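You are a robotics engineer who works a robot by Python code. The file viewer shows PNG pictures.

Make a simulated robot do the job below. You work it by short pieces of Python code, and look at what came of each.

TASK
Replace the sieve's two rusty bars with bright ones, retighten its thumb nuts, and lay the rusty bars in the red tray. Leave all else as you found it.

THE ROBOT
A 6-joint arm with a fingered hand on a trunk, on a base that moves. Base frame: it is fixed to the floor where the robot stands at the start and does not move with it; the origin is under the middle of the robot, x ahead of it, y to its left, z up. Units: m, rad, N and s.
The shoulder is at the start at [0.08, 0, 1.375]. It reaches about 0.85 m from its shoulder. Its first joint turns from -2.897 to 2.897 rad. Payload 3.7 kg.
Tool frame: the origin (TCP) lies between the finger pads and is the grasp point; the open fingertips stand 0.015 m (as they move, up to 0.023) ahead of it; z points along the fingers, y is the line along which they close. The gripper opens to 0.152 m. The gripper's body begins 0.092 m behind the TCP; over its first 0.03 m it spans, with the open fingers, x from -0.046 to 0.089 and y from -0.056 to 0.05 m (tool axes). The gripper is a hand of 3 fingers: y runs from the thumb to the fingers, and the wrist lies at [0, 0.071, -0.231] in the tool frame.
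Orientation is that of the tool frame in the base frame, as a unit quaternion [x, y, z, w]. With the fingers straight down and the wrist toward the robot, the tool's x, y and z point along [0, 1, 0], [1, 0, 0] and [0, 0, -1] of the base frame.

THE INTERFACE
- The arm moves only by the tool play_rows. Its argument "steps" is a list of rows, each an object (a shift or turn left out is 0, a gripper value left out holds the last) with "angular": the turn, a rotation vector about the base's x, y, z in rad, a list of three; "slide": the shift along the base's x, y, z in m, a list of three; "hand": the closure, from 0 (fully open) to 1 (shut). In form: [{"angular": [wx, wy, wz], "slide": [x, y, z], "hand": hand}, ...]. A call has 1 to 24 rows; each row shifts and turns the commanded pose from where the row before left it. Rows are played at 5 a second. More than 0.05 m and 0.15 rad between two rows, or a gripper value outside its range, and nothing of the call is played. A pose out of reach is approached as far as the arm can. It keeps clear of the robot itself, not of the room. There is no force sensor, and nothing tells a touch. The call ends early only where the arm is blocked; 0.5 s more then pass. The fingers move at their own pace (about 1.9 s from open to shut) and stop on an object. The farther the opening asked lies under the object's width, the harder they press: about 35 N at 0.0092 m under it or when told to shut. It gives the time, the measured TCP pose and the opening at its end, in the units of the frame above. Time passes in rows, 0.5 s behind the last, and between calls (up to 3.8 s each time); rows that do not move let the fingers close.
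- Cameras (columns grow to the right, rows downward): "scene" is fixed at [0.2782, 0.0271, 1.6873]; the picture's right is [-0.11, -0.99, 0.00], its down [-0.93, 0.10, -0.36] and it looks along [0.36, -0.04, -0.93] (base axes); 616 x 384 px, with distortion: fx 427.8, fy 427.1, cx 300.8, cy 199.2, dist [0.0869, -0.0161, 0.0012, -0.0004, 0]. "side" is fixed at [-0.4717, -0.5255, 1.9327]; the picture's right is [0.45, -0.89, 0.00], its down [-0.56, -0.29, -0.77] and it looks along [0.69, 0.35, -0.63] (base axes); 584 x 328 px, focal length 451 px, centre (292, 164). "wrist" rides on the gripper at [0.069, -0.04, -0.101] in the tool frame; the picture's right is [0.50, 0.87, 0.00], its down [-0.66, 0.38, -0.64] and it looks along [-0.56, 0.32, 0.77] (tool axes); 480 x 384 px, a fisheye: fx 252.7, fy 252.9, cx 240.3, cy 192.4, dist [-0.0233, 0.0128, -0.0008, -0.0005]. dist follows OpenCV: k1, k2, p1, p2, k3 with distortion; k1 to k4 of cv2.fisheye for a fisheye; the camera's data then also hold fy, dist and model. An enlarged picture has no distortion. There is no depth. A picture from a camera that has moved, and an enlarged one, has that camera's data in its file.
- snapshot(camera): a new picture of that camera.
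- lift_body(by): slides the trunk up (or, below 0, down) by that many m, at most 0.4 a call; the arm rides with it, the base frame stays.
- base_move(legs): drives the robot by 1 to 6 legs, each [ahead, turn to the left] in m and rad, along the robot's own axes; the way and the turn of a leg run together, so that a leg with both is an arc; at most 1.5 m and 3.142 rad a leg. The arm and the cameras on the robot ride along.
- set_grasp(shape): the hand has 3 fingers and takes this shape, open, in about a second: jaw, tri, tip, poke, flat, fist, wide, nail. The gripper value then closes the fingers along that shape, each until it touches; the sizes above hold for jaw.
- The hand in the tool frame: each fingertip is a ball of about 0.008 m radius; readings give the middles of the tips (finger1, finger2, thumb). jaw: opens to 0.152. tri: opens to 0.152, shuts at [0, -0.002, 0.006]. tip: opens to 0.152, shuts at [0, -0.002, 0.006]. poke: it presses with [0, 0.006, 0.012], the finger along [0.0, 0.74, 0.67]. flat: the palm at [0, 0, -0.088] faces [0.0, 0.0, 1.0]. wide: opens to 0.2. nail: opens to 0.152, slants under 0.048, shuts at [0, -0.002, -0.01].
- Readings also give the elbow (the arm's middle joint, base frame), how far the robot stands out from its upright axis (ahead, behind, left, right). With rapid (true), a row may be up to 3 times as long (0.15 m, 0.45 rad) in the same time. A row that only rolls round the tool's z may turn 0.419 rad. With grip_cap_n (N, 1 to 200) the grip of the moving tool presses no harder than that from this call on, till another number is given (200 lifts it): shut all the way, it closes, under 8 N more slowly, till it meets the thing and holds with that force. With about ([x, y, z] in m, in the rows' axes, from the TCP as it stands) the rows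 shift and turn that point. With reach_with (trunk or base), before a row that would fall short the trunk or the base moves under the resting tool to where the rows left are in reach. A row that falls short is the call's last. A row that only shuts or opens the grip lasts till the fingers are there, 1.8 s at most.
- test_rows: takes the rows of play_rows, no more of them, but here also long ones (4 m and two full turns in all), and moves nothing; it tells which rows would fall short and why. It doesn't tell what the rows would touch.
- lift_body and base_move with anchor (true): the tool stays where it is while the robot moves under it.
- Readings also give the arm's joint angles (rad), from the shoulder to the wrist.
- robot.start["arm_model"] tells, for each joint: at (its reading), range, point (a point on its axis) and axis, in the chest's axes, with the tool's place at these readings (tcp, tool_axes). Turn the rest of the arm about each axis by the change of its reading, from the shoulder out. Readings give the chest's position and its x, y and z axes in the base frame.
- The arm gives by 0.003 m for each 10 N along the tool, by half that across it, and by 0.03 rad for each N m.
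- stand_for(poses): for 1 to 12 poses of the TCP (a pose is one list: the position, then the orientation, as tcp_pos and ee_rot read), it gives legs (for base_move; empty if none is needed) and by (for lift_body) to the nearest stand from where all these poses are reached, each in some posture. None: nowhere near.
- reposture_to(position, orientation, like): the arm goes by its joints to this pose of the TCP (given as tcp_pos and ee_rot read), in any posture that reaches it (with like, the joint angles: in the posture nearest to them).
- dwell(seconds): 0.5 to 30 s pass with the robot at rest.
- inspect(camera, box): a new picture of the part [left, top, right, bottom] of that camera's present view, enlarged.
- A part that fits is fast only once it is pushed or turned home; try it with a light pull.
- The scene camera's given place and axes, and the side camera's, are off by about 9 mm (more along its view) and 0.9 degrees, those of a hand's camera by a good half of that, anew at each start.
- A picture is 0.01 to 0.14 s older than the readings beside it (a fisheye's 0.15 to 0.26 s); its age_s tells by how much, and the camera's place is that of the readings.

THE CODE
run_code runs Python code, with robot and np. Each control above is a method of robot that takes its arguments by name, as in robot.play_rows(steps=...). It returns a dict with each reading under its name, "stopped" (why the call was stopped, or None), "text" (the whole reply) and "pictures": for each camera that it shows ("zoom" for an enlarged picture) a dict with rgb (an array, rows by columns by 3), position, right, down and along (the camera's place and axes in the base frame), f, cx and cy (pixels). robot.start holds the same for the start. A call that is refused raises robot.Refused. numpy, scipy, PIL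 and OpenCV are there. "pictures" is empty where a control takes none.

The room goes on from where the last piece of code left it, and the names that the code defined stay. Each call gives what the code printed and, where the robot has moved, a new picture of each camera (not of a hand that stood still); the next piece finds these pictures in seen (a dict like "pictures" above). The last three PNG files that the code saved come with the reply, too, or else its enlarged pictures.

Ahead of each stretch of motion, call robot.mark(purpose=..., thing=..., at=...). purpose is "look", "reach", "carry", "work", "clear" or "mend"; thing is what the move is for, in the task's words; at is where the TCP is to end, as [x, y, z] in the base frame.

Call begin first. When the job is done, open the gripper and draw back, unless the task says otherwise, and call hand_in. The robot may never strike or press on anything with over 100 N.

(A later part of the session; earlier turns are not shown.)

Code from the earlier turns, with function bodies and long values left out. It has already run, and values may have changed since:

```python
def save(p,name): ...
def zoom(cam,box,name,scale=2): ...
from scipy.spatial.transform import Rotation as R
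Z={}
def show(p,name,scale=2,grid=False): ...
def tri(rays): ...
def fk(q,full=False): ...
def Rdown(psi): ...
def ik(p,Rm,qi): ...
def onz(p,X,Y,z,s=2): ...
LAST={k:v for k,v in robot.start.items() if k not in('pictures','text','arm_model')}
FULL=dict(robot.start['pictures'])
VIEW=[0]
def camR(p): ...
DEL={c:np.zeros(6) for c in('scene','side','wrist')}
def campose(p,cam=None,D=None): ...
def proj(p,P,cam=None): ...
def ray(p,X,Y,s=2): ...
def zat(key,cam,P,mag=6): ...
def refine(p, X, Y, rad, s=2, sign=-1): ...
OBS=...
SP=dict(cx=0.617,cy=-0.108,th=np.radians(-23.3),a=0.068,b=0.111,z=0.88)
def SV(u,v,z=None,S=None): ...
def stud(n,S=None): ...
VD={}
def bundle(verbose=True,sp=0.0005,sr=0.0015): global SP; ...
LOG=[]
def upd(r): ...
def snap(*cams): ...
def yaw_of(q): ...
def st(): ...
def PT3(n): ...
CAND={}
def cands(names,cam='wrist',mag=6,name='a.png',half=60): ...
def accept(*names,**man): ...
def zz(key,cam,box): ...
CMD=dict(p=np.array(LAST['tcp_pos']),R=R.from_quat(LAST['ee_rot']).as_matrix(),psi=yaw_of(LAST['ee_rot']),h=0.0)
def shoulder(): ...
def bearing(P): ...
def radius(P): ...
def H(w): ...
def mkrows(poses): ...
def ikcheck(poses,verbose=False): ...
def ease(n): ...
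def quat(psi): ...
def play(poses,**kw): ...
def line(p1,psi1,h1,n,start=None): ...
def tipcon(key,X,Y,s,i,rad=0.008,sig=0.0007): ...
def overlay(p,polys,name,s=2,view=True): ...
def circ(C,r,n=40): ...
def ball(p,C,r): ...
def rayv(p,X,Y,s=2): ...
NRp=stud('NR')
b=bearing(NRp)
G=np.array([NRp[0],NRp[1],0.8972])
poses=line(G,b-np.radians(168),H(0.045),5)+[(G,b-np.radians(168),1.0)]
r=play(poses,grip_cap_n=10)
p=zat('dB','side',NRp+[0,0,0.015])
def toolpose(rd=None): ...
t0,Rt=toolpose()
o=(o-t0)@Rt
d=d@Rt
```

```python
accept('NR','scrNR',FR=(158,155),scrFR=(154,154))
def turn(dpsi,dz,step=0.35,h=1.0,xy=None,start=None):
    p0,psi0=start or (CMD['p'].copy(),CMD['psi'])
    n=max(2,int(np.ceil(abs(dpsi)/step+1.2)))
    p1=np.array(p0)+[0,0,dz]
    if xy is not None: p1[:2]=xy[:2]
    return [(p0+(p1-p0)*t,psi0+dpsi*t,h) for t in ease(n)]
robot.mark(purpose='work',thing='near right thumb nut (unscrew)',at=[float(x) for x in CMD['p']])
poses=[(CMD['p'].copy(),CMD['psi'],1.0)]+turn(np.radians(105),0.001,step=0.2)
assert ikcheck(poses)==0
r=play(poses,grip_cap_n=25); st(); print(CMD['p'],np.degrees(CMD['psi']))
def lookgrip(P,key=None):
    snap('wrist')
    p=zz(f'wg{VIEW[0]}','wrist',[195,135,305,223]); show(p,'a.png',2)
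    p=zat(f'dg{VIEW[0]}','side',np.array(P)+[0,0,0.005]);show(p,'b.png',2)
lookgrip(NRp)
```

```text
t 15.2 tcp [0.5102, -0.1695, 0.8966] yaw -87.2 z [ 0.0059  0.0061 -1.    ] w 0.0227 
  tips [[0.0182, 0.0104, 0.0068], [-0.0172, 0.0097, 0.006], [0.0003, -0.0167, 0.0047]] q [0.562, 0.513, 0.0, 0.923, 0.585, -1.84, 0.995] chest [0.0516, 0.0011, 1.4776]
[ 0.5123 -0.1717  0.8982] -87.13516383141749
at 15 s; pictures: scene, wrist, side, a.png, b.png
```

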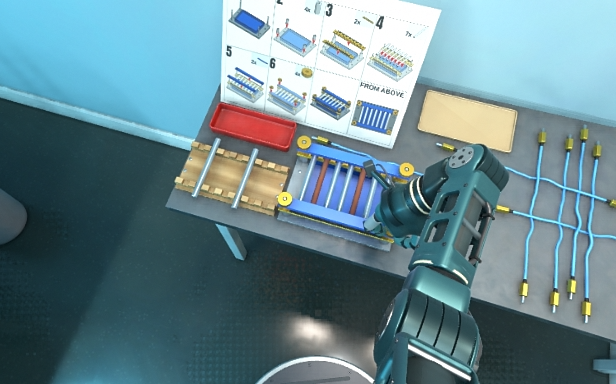

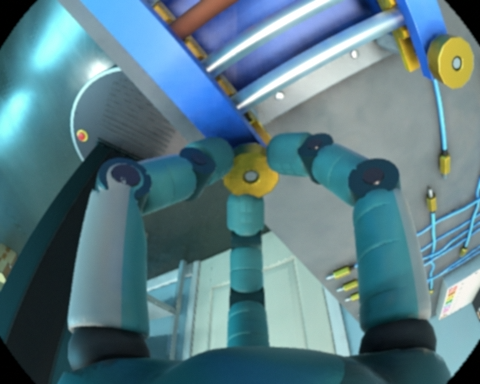

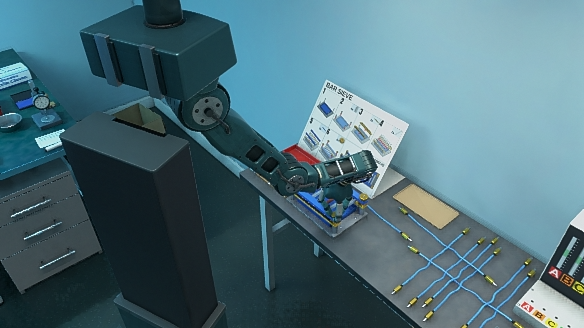

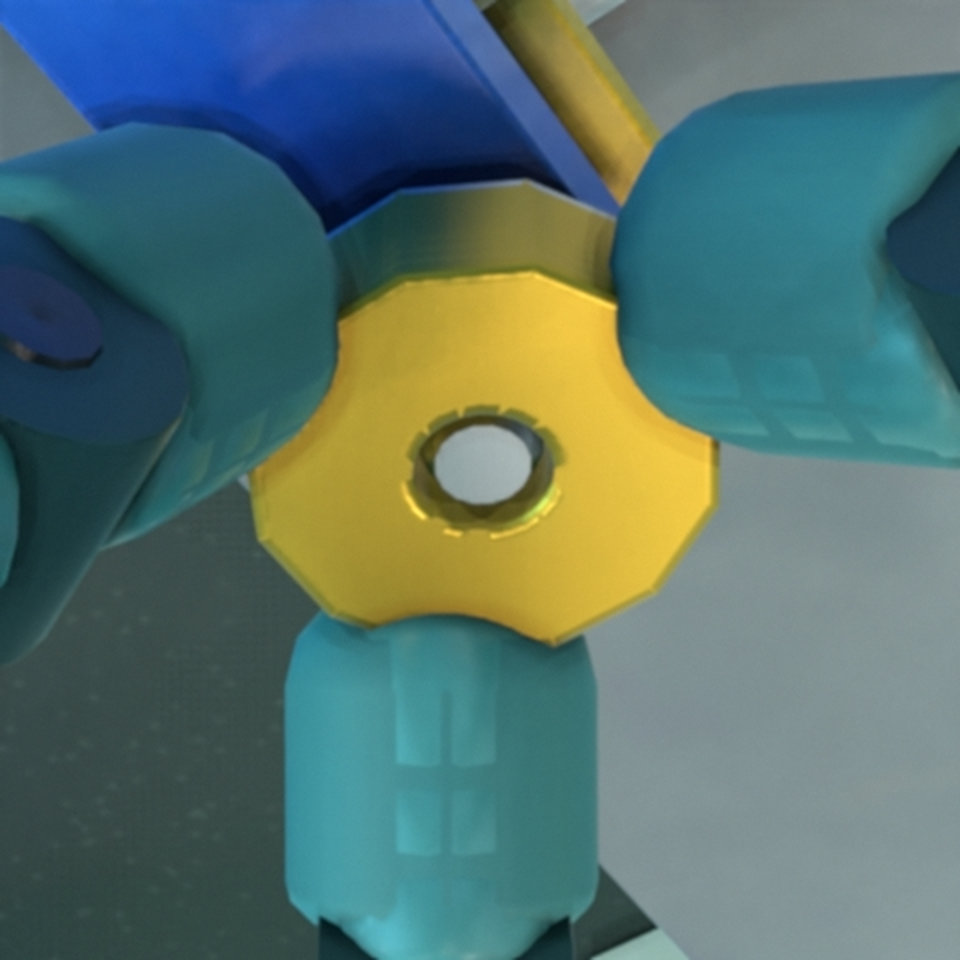

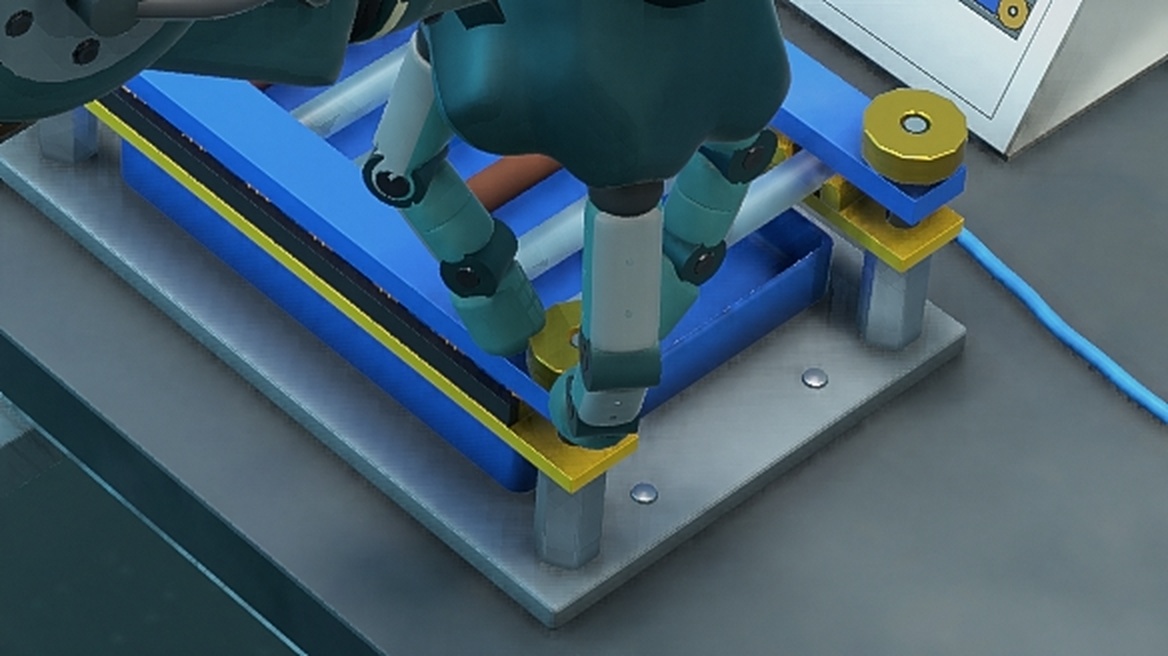

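```python
cands(['NL','NR','FL','FR','scrFR','scrNR'],name='a.png')
```

```text
NR off mm [-0.9201 -2.6318] ax mm [4.9349 6.0976] green at [141.0788 124.0969]
FR off mm [ 0.5309 -2.0472] ax mm [6.8217 9.0304] green at [156.6213 130.6794]
scrFR off mm [0.5839 1.1941] ax mm [6.759 8.398] green at [157.0156 163.6885]
scrNR off mm [ 0.3191 -0.0384] ax mm [7.884  8.8356] green at [154.2602 149.66  ]
at 15 s; pictures: a.png
```

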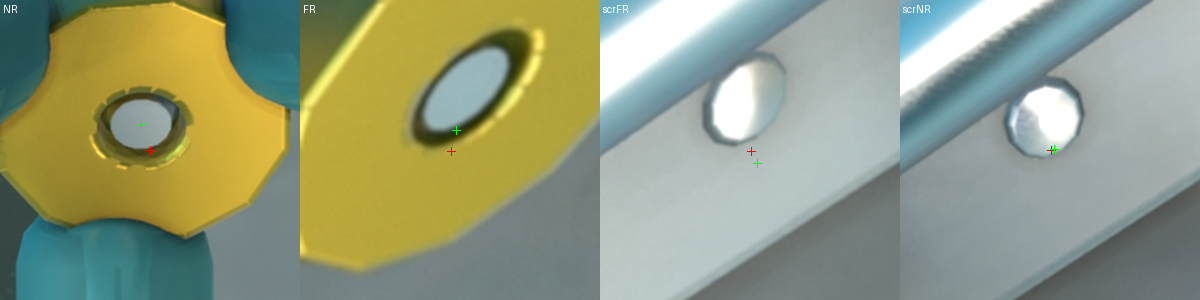

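```python
accept('NR',FR=(166,89),scrFR=(145,99),scrNR=(145,117))
s=bundle(sp=0.001,sr=0.003)
for k,v in VD.items(): print(k,v)
print(stud('NR'))
for rd in LOG:
    P,Rm=fk(np.array(rd['joint angles']));A=np.array(rd['chest axes']).T
    P=np.array(rd['chest position'])+A@P;Rm=A@Rm;t,Rt=toolpose(rd)
    print(rd['time'],(t-P)*1000,R.from_matrix(Rt@Rm.T).as_rotvec()*1000)
```

```text
scene [-0.0009 -0.0059  0.0094  0.0006 -0.0032 -0.0059]
side [-0.0056 -0.0033  0.004   0.0094 -0.0052  0.0006]
wrist [-0.0038  0.0037  0.0004  0.0032  0.0015  0.004 ]
{'cx': 0.6147, 'cy': -0.0964, 'th': -0.3948, 'a': 0.066, 'b': 0.108, 'z': 0.8939} sd [0.0007 0.0007 0.003  0.0002 0.0003 0.0034] wrist sd [0.0008 0.0023 0.0024 0.002  0.0025 0.0027]
rms 0.30561472370933396
('scene', 0) [-0.     -0.0001  0.0002  0.     -0.0001 -0.0001]
('wrist', 0) [ 0.0008 -0.0008  0.0002  0.0011  0.0016  0.0014]
('wrist', 2) [-0.0007  0.0002 -0.0007 -0.0022 -0.0015  0.0012]
('wrist', 3) [-0.0005 -0.0006  0.0002 -0.0002  0.0005 -0.0035]
('wrist', 4) [-0.0004 -0.0001 -0.0002  0.0011  0.0034 -0.0036]
('wrist', 5) [-0.0001  0.0004 -0.0004  0.0012 -0.0001 -0.0008]
('wrist', 6) [ 0.0007  0.0014  0.0009 -0.0003 -0.0036  0.0112]
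[ 0.5123 -0.1707  0.8939]
1.7 [0.8077 0.4375 2.2523] [-0.6082 -0.8154  2.3644]
3.3 [0.4368 0.793  0.9235] [2.7468 0.7341 1.228 ]
6.4 [ 1.3561  0.7256 -0.8319] [-0.2187 -2.0709  1.1654]
9.3 [ 0.3994  1.6625 -0.6736] [ 1.3104  2.1464 -0.5254]
12.3 [-0.5983  0.7035 -1.8211] [-0.1801  2.3945 -0.3638]
15.2 [-1.1255 -0.5597 -0.9755] [-1.5461 -1.5162 -3.5593]
at 15 s; pictures: none, as the robot has not moved
```

```python
old=Z[CAND['NR'][0]]; print({k:v for k,v in old.items() if k not in('rgb','read')})
r=upd(robot.dwell(seconds=0.5)); st(); print(LAST['chest axes'])
snap('wrist'); print(FULL['wrist']['position'],FULL['wrist']['along'],FULL['wrist']['right'])
cands(['NL','NR','FL','FR','scrFR','scrNR'],name='a.png')
```

```text
{'position': array([ 0.5797, -0.1247,  0.9981]), 'right': array([ 0.5429, -0.8399, -0.0031]), 'down': array([-0.646 , -0.4199,  0.6375]), 'along': array([-0.5367, -0.3441, -0.7704]), 'f': 1482.6, 'cx': 162.6, 'cy': 308.9, 'age_s': 0.223, 'cam': 'wrist', 'view': 6}
t 15.7 tcp [0.5102, -0.1695, 0.8966] yaw -87.2 z [ 0.0039  0.0061 -1.    ] w 0.0227 
  tips [[0.0182, 0.0104, 0.0068], [-0.0172, 0.0097, 0.006], [0.0003, -0.0167, 0.0047]] q [0.562, 0.513, 0.0, 0.922, 0.585, -1.838, 0.995] chest [0.0515, 0.0011, 1.4776]
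[[1.0, -0.0017, -0.0002], [0.0017, 1.0, -0.0008], [0.0002, 0.0008, 1.0]]
[ 0.5798 -0.1247  0.9981] [-0.5373 -0.3442 -0.7699] [ 0.5429 -0.8399 -0.0033]
NR off mm [-0.2807 -1.4011] ax mm [4.8837 6.0192] green at [147.2868 136.7878]
FR off mm [ 0.6379 -1.804 ] ax mm [ 4.7796 10.1172] green at [159.1774 132.616 ]
scrFR off mm [-0.9454 -1.2788] ax mm [4.0592 8.1653] green at [141.3024 137.7197]
scrNR off mm [-0.1961 -1.2924] ax mm [6.2879 7.068 ] green at [148.1352 137.8372]
at 16 s; pictures: scene, wrist, side, a.png
```

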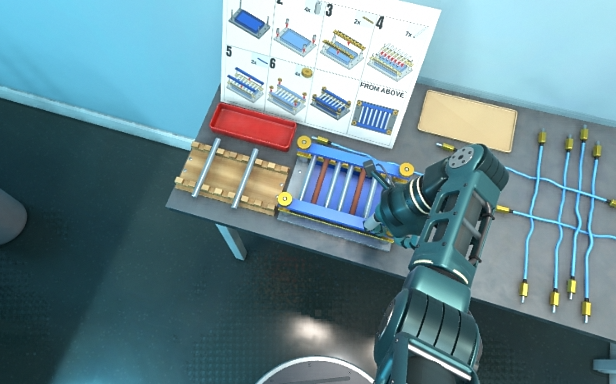

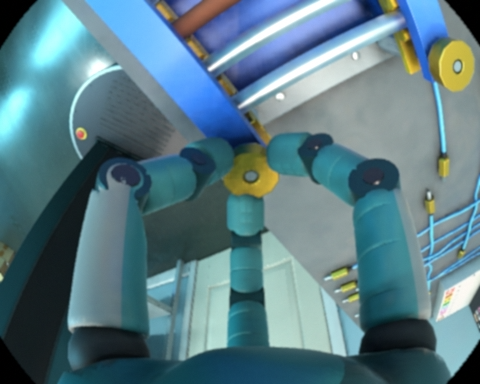

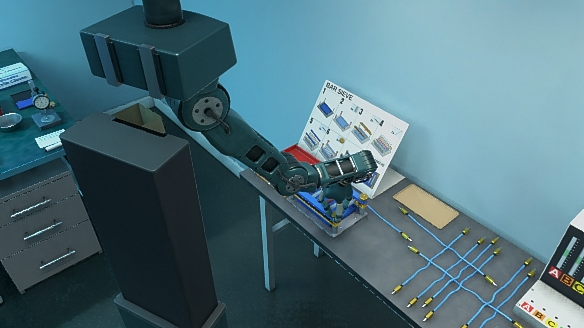

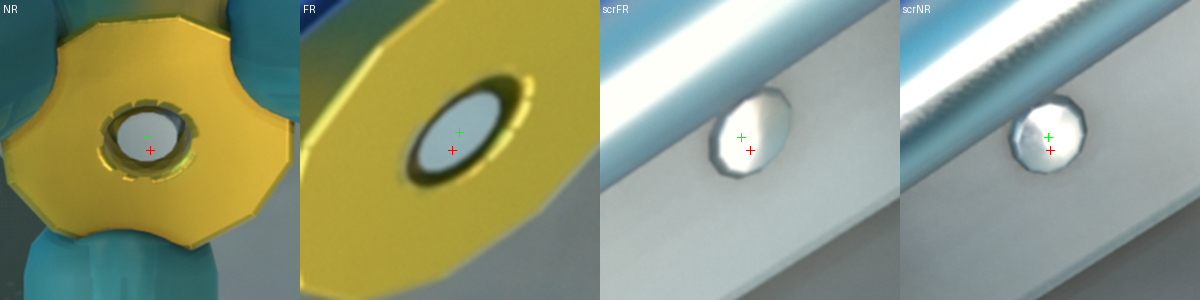

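```python
OBS[:]=[o for o in OBS if not(Z[o[0]]['cam']=='wrist' and Z[o[0]]['view']==6)]
accept('NR','scrNR',FR=(159,132),scrFR=(151,133))
VD.clear(); s=bundle(sp=0.0008,sr=0.003)
for k,v in VD.items(): print(k,v)
print(stud('NR'))
b=bearing(stud('NR'))
poses=turn(b+np.radians(168)-CMD['psi'],0.001,step=0.25,xy=stud('NR'))
print(len(poses),ikcheck(poses,True)); print(robot.test_rows(steps=mkrows(poses))['text'])
```

```text
scene [-0.0011 -0.0062  0.0097  0.0003 -0.0031 -0.0057]
side [-0.0058 -0.0034  0.0046  0.0094 -0.0051  0.0007]
wrist [-0.0041  0.0037  0.0002  0.0026  0.0026  0.0032]
{'cx': 0.6147, 'cy': -0.0963, 'th': -0.395, 'a': 0.0659, 'b': 0.1079, 'z': 0.894} sd [0.0006 0.0006 0.0027 0.0002 0.0003 0.0033] wrist sd [0.0007 0.0022 0.0024 0.002  0.0024 0.0025]
rms 0.2945410487816493
('scene', 0) [-0.     -0.0001  0.0001  0.     -0.0001 -0.0001]
('wrist', 0) [ 0.0007 -0.0007  0.0002  0.0018  0.0013  0.0022]
('wrist', 2) [-0.0005  0.0001 -0.0005 -0.0018 -0.0024  0.002 ]
('wrist', 3) [-0.0003 -0.0006  0.0002  0.0002 -0.0005 -0.0025]
('wrist', 4) [-0.0003 -0.0001 -0.0002  0.0005  0.003  -0.0024]
('wrist', 5) [-0.      0.0004 -0.0004  0.0004  0.0003  0.0001]
('wrist', 7) [ 0.0004  0.0012  0.0006 -0.0005 -0.0009  0.0012]
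[ 0.5123 -0.1706  0.894 ]
0 [ 0.5123 -0.1717  0.8982] -82 [ 0.5522  0.5464  0.      0.8675  0.5393 -1.8657  0.9075] 0.0 
1 [ 0.5123 -0.1716  0.8983] -70 [ 0.5309  0.5951  0.      0.7774  0.4517 -1.9115  0.7271] 0.0 
2 [ 0.5123 -0.1715  0.8983] -56 [ 0.5004  0.6505  0.      0.6714  0.3239 -1.9441  0.4993] 0.0 
3 [ 0.5123 -0.1715  0.8984] -42 [ 0.4668  0.6942  0.      0.5846  0.1839 -1.9539  0.2747] 0.0 
4 [ 0.5123 -0.1714  0.8985] -28 [ 0.4316  0.7165  0.      0.5394  0.0391 -1.9534  0.0567] 0.0 
5 [ 0.5123 -0.1713  0.8985] -14 [ 0.396   0.7086  0.      0.5558 -0.1063 -1.9549 -0.1593] 0.0 
6 [ 0.5123 -0.1713  0.8986] 0 [ 0.3613  0.6741  0.      0.6257 -0.2497 -1.9535 -0.3808] 0.0 
7 [ 0.5123 -0.1712  0.8986] 14 [ 0.329   0.6237  0.      0.7246 -0.3852 -1.9345 -0.6081] 0.0 
8 [ 0.5123 -0.1711  0.8987] 28 [ 0.3004  0.5649  0.      0.8355 -0.5042 -1.8894 -0.8356] 0.0 
9 [ 0.5123 -0.1711  0.8988] 42 [ 0.2769  0.502   0.      0.949  -0.5987 -1.8167 -1.0581] 0.0 
10 [ 0.5123 -0.171   0.8988] 56 [ 0.2601  0.4379  0.      1.0598 -0.6632 -1.7192 -1.2735] 0.0 
11 [ 0.5123 -0.1709  0.8989] 71 [ 0.2517  0.3745  0.      1.1642 -0.6947 -1.6015 -1.4842] 0.0 
12 [ 0.5123 -0.1709  0.8989] 85 [ 0.2531  0.3142  0.      1.259  -0.6908 -1.4695 -1.6961] 0.0 
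13 [ 0.5123 -0.1708  0.899 ] 99 [ 0.2656  0.2592  0.      1.3416 -0.6485 -1.33   -1.9185] 0.0 
14 [ 0.5123 -0.1707  0.8991] 113 [ 0.2896  0.2121  0.      1.4094 -0.5625 -1.1926 -2.1632] 0.0 
15 [ 0.5123 -0.1706  0.8991] 127 [ 0.3246  0.1755  0.      1.4601 -0.4263 -1.071  -2.443 ] 0.0 
16 [ 0.5123 -0.1706  0.8992] 138 [ 0.3591  0.1555  0.      1.4872 -0.2797 -0.9973 -2.6976] 0.0 
17 [ 0.5123 -0.1706  0.8992] 144 [ 0.3779  0.1489  0.      1.496  -0.1953 -0.9719 -2.8345] 0.0 
18 0
every row is in reach
fingertips at the last pose, as now bent (base frame): [[0.494, -0.179, 0.894], [0.515, -0.151, 0.894], [0.526, -0.18, 0.895]]
at 16 s; pictures: scene, wrist, side
```

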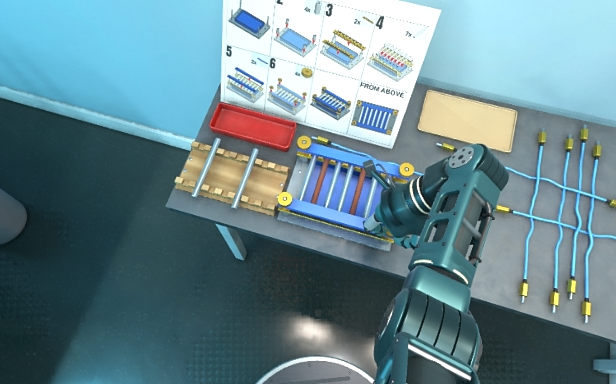

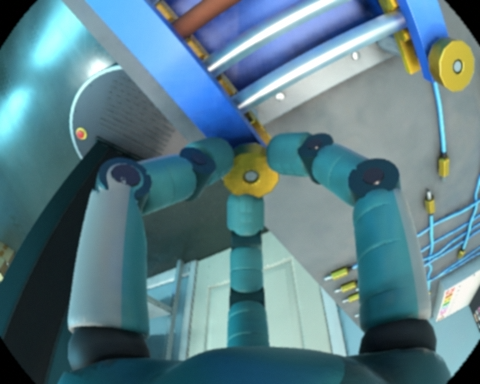

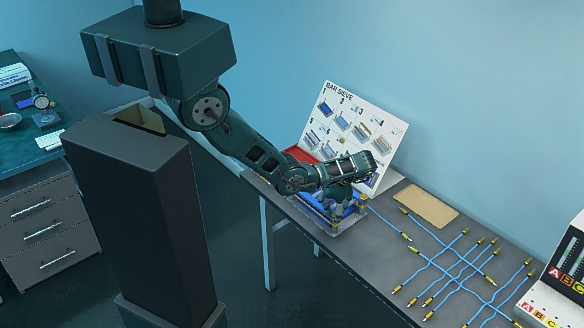

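```python
def hold(poses,n=2): return poses+[poses[-1]]*n
r=play(hold(poses),grip_cap_n=15); st(); print(CMD['p'],np.degrees(CMD['psi']))
lookgrip(stud('NR'))
cands(['NL','NR','FL','FR','scrFR','scrNR'],name='c.png')
```

```text
t 20.2 tcp [0.5142, -0.1722, 0.8988] yaw 143.8 z [-0.0027 -0.0036 -1.    ] w 0.0221 
  tips [[0.0182, 0.0104, 0.0068], [-0.0172, 0.0097, 0.006], [-0.0006, -0.017, 0.0062]] q [0.377, 0.152, 0.0, 1.492, -0.201, -0.97, -2.836] chest [0.0516, -0.0007, 1.4777]
[ 0.5123 -0.1706  0.8992] 143.75313777927738
NL off mm [-0.9277 -0.0026] ax mm [3.6018 6.352 ] green at [142.7013 150.5069]
NR off mm [-1.4252  0.0062] ax mm [4.7835 7.1605] green at [136.0092 150.8585]
FL off mm [-0.5788  0.1872] ax mm [7.8909 8.7201] green at [146.0681 152.7789]
FR off mm [-0.9933  0.4594] ax mm [4.3352 8.5402] green at [140.2254 154.6134]
scrFR off mm [-0.2685 -0.0731] ax mm [3.1664 7.6248] green at [147.7599 149.3734]
scrNR off mm [-1.3305  0.103 ] ax mm [6.3011 7.0884] green at [137.9879 151.1198]
at 20 s; pictures: scene, wrist, side, a.png, b.png, c.png
```

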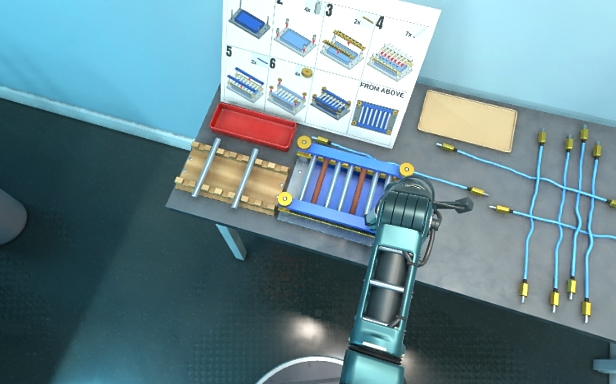

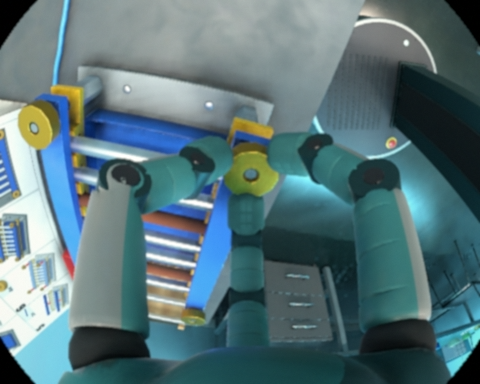

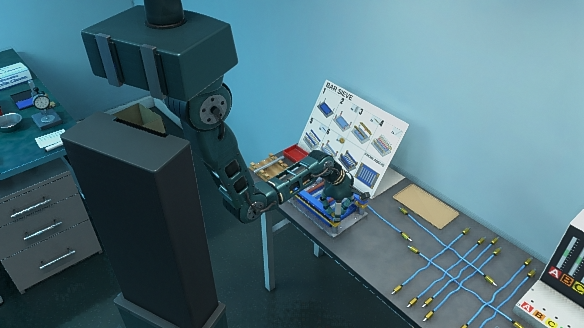

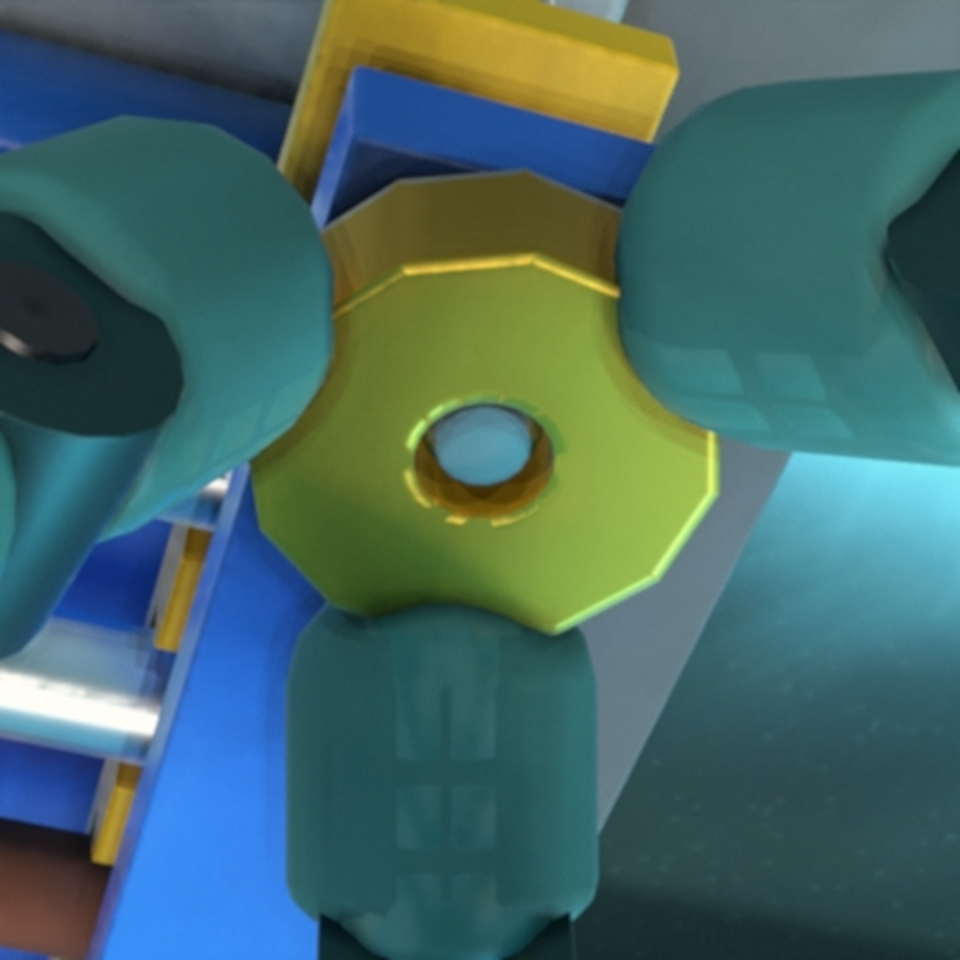

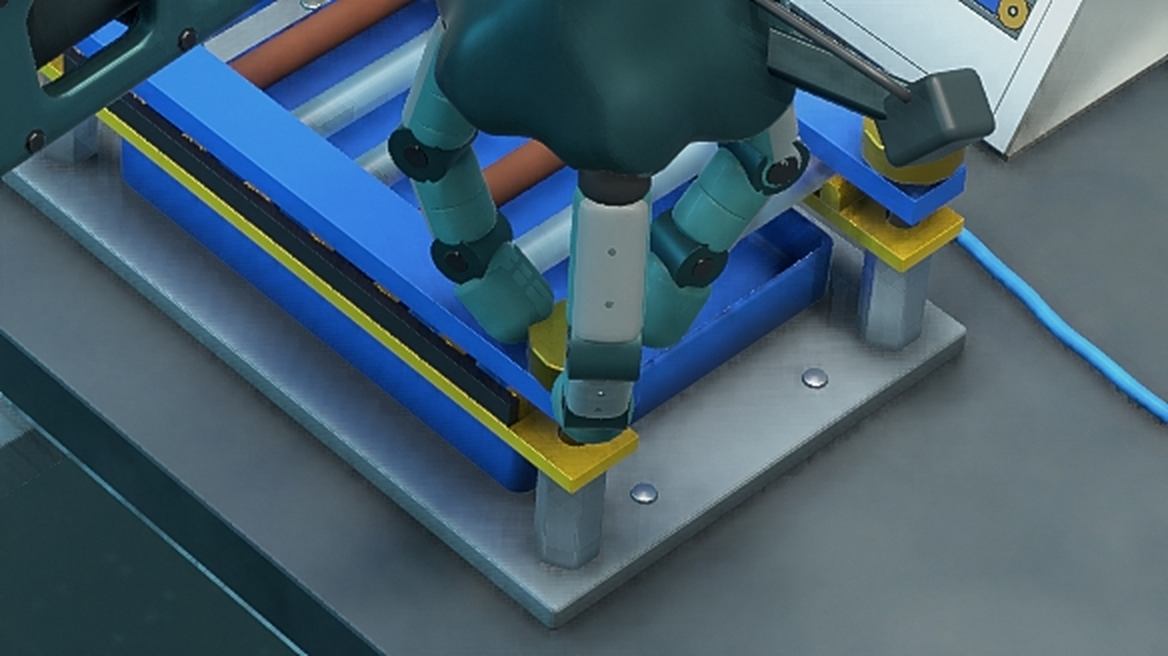

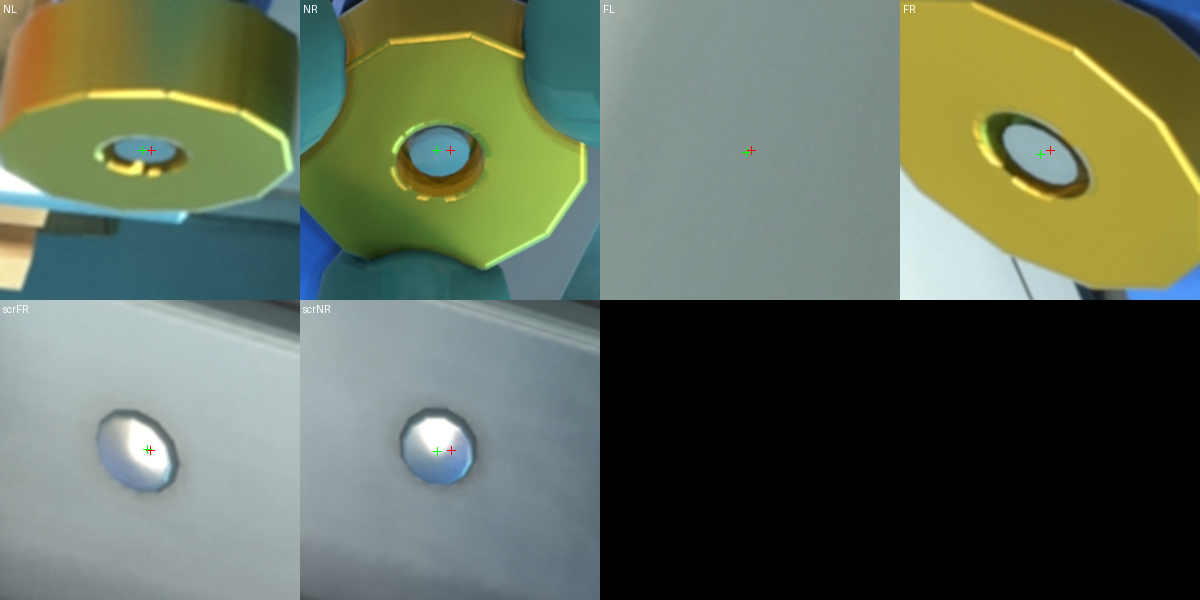

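```python
accept('FR',NL=(143,150),NR=(139,152),scrFR=(137,150),scrNR=(138,146))
s=bundle(sp=0.0008,sr=0.003,verbose=False); print(SP,DEL['wrist'],stud('NR'))
OFFY=0.001
def nutpose(xy,z,psi,h): 
    return (np.array([xy[0]-OFFY*np.cos(psi),xy[1]-OFFY*np.sin(psi),z]),psi,h)
def sweep(xy,z0,z1,psi0,psi1,h,step):
    n=max(2,int(np.ceil(abs(psi1-psi0)/step+1.2)))
    return [nutpose(xy,z0+(z1-z0)*t,psi0+(psi1-psi0)*t,h) for t in ease(n)]
HO=H(0.042); SPAN=np.radians(168)
def stroke(xy,z,dz,sgn,cap=15,back=True,step=0.36,span=None,settle=1):
    b=bearing([xy[0],xy[1],0]); a0=b-sgn*SPAN; a1=b+sgn*SPAN if span is None else a0+sgn*span
    if back:
        poses=[(CMD['p'].copy(),CMD['psi'],HO)]+sweep(xy,CMD['p'][2],z,CMD['psi'],a0,HO,0.405)
        poses+=[nutpose(xy,z,a0,1.0)]
        play(poses,grip_cap_n=cap)
    poses=sweep(xy,z,z+dz,CMD['psi'],a1,1.0,step)
    return play(hold(poses,settle),grip_cap_n=cap)
NRp=stud('NR')
stroke(NRp,0.8982,0.0014,+1); st(); print(CMD['p'])
lookgrip(NRp)
```

```text
{'cx': np.float64(0.6150629802601059), 'cy': np.float64(-0.096341166481077), 'th': np.float64(-0.39440438904902153), 'a': np.float64(0.06597870943001684), 'b': np.float64(0.10799971903296465), 'z': np.float64(0.8936586667739668)} [-0.004   0.0035  0.0003  0.0031  0.0032  0.0032] [ 0.5126 -0.1707  0.8937]
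t 30.6 tcp [0.5138, -0.1725, 0.8991] yaw 143.9 z [-0.0089 -0.0045 -0.9999] w 0.0259 
  tips [[0.0183, 0.0099, 0.0051], [-0.0165, 0.0098, 0.0048], [0.0003, -0.0181, 0.0054]] q [0.375, 0.155, 0.0, 1.491, -0.201, -0.976, -2.838] chest [0.0506, 0.0001, 1.4781]
[ 0.5135 -0.1713  0.8996]
at 31 s; pictures: scene, wrist, side, a.png, b.png
```

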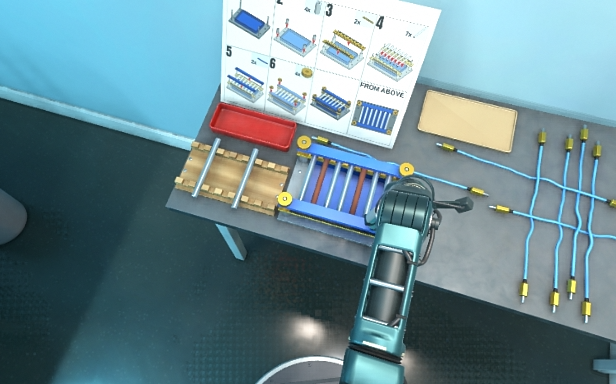

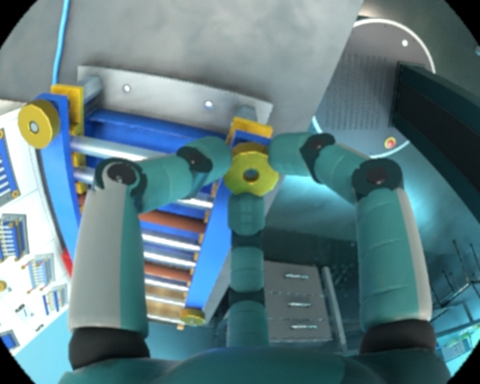

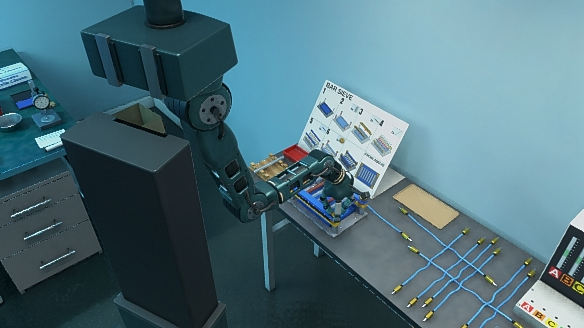

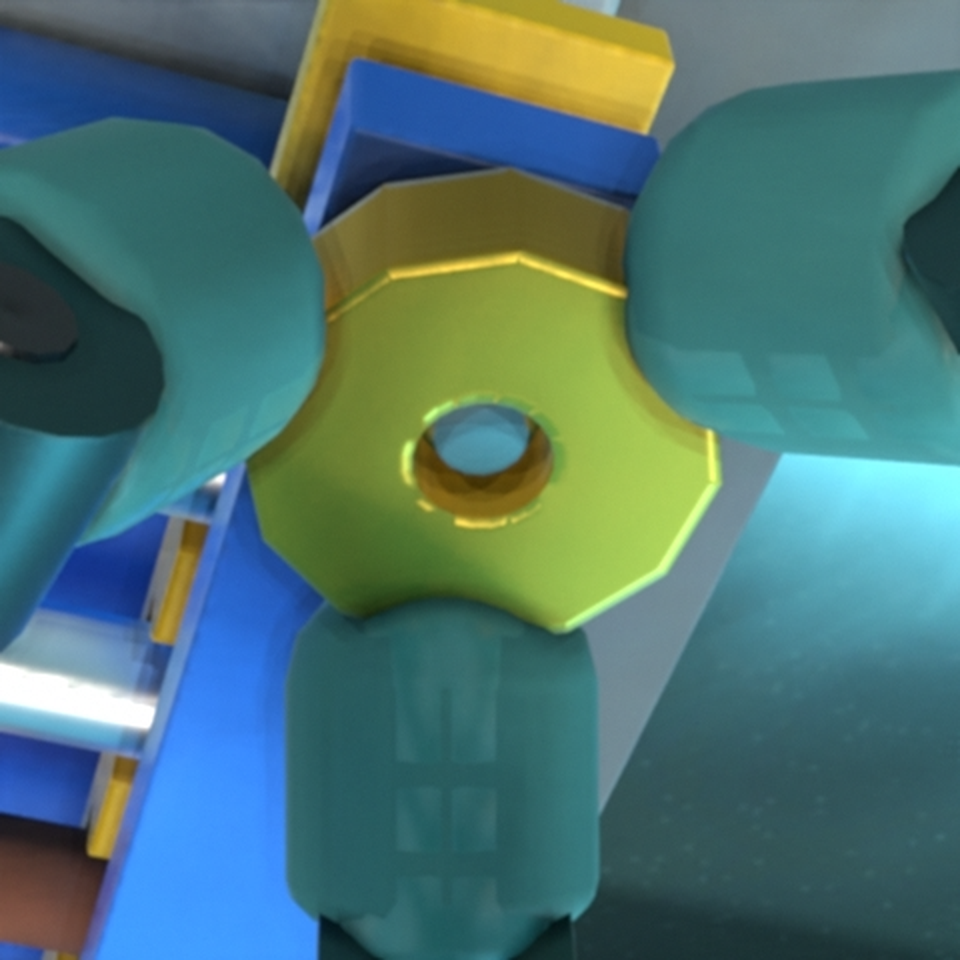

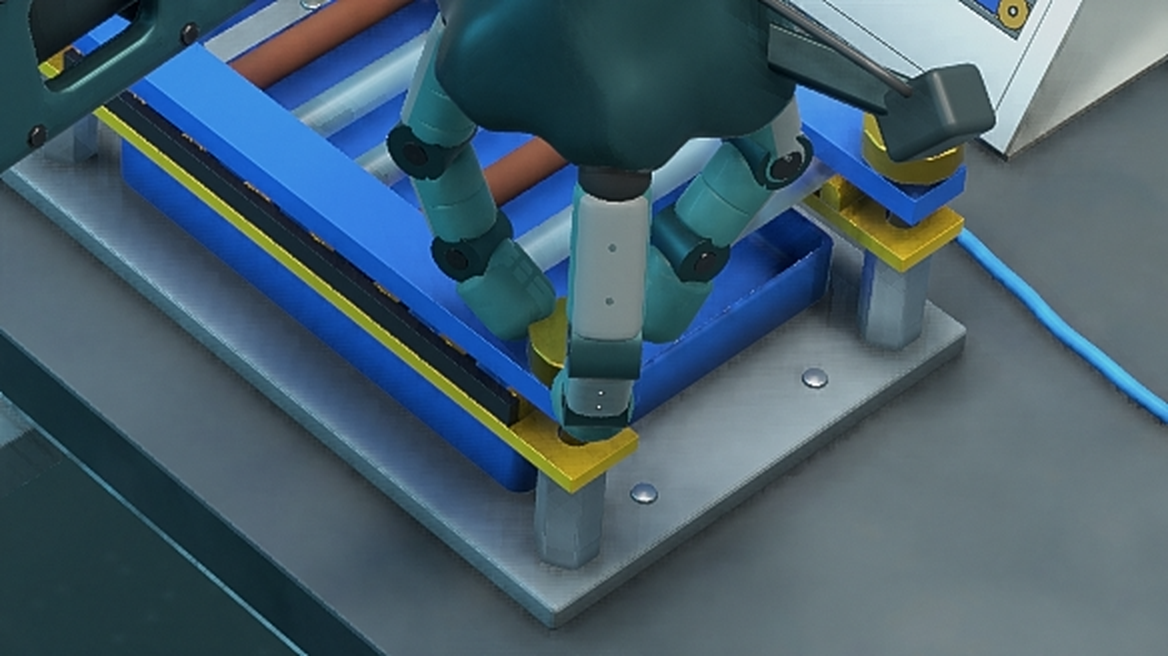

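```python
stroke(NRp,0.8988,0.0035,+1); st(); print(CMD['p'])
lookgrip(NRp)
```

```text
t 41.4 tcp [0.5144, -0.1722, 0.9007] yaw 143.9 z [-0.0009  0.0018 -1.    ] w 0.0249 
  tips [[0.0193, 0.0107, 0.0048], [-0.0165, 0.0098, 0.0048], [0.0007, -0.0175, 0.005]] q [0.377, 0.154, 0.0, 1.499, -0.194, -0.979, -2.838] chest [0.0526, 0.0007, 1.4764]
[ 0.5135 -0.1713  0.9023]
at 41 s; pictures: scene, wrist, side, a.png, b.png
```

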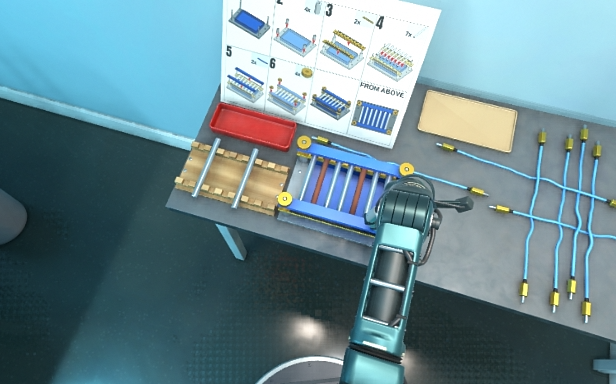

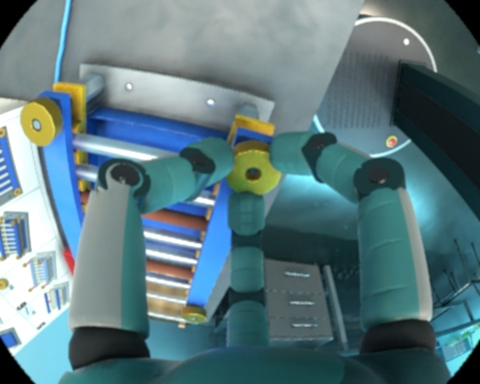

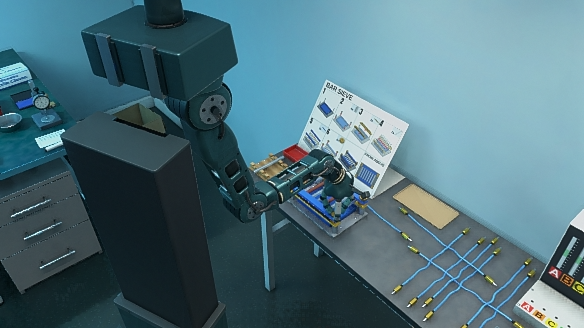

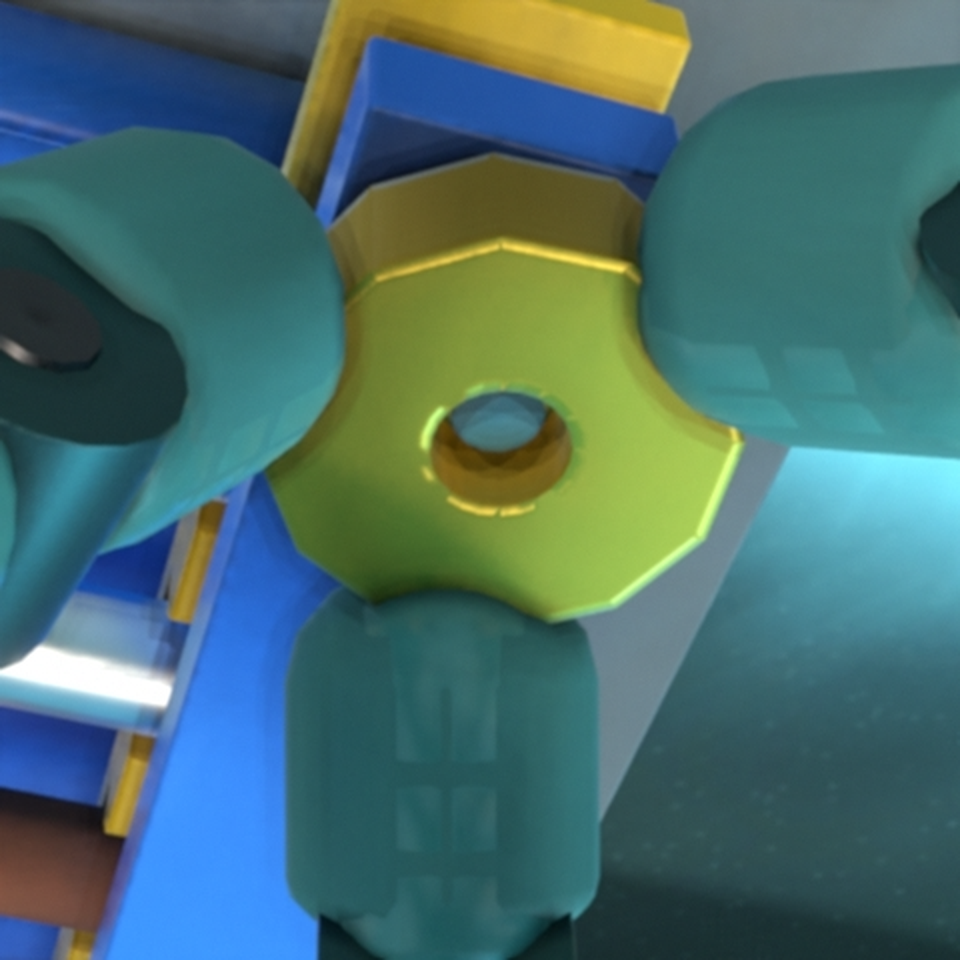

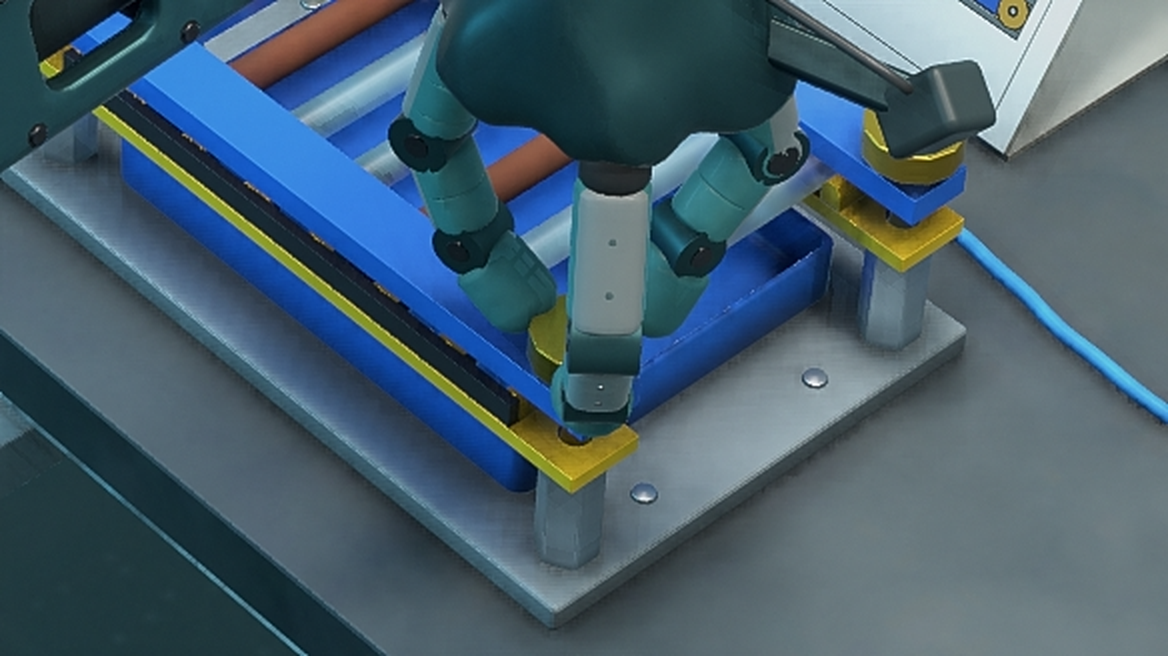

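```python
stroke(NRp,0.8985,0.0035,+1); st(); print(CMD['p'])
lookgrip(NRp)
```

```text
t 51.7 tcp [0.5142, -0.1741, 0.9015] yaw 143.8 z [-0.0036 -0.0018 -1.    ] w 0.0249 
  tips [[0.018, 0.0104, 0.0053], [-0.0169, 0.0097, 0.0055], [0.0007, -0.0175, 0.005]] q [0.377, 0.155, 0.0, 1.494, -0.199, -0.977, -2.84] chest [0.0528, -0.0007, 1.4769]
[ 0.5135 -0.1713  0.902 ]
at 52 s; pictures: scene, wrist, side, a.png, b.png
```

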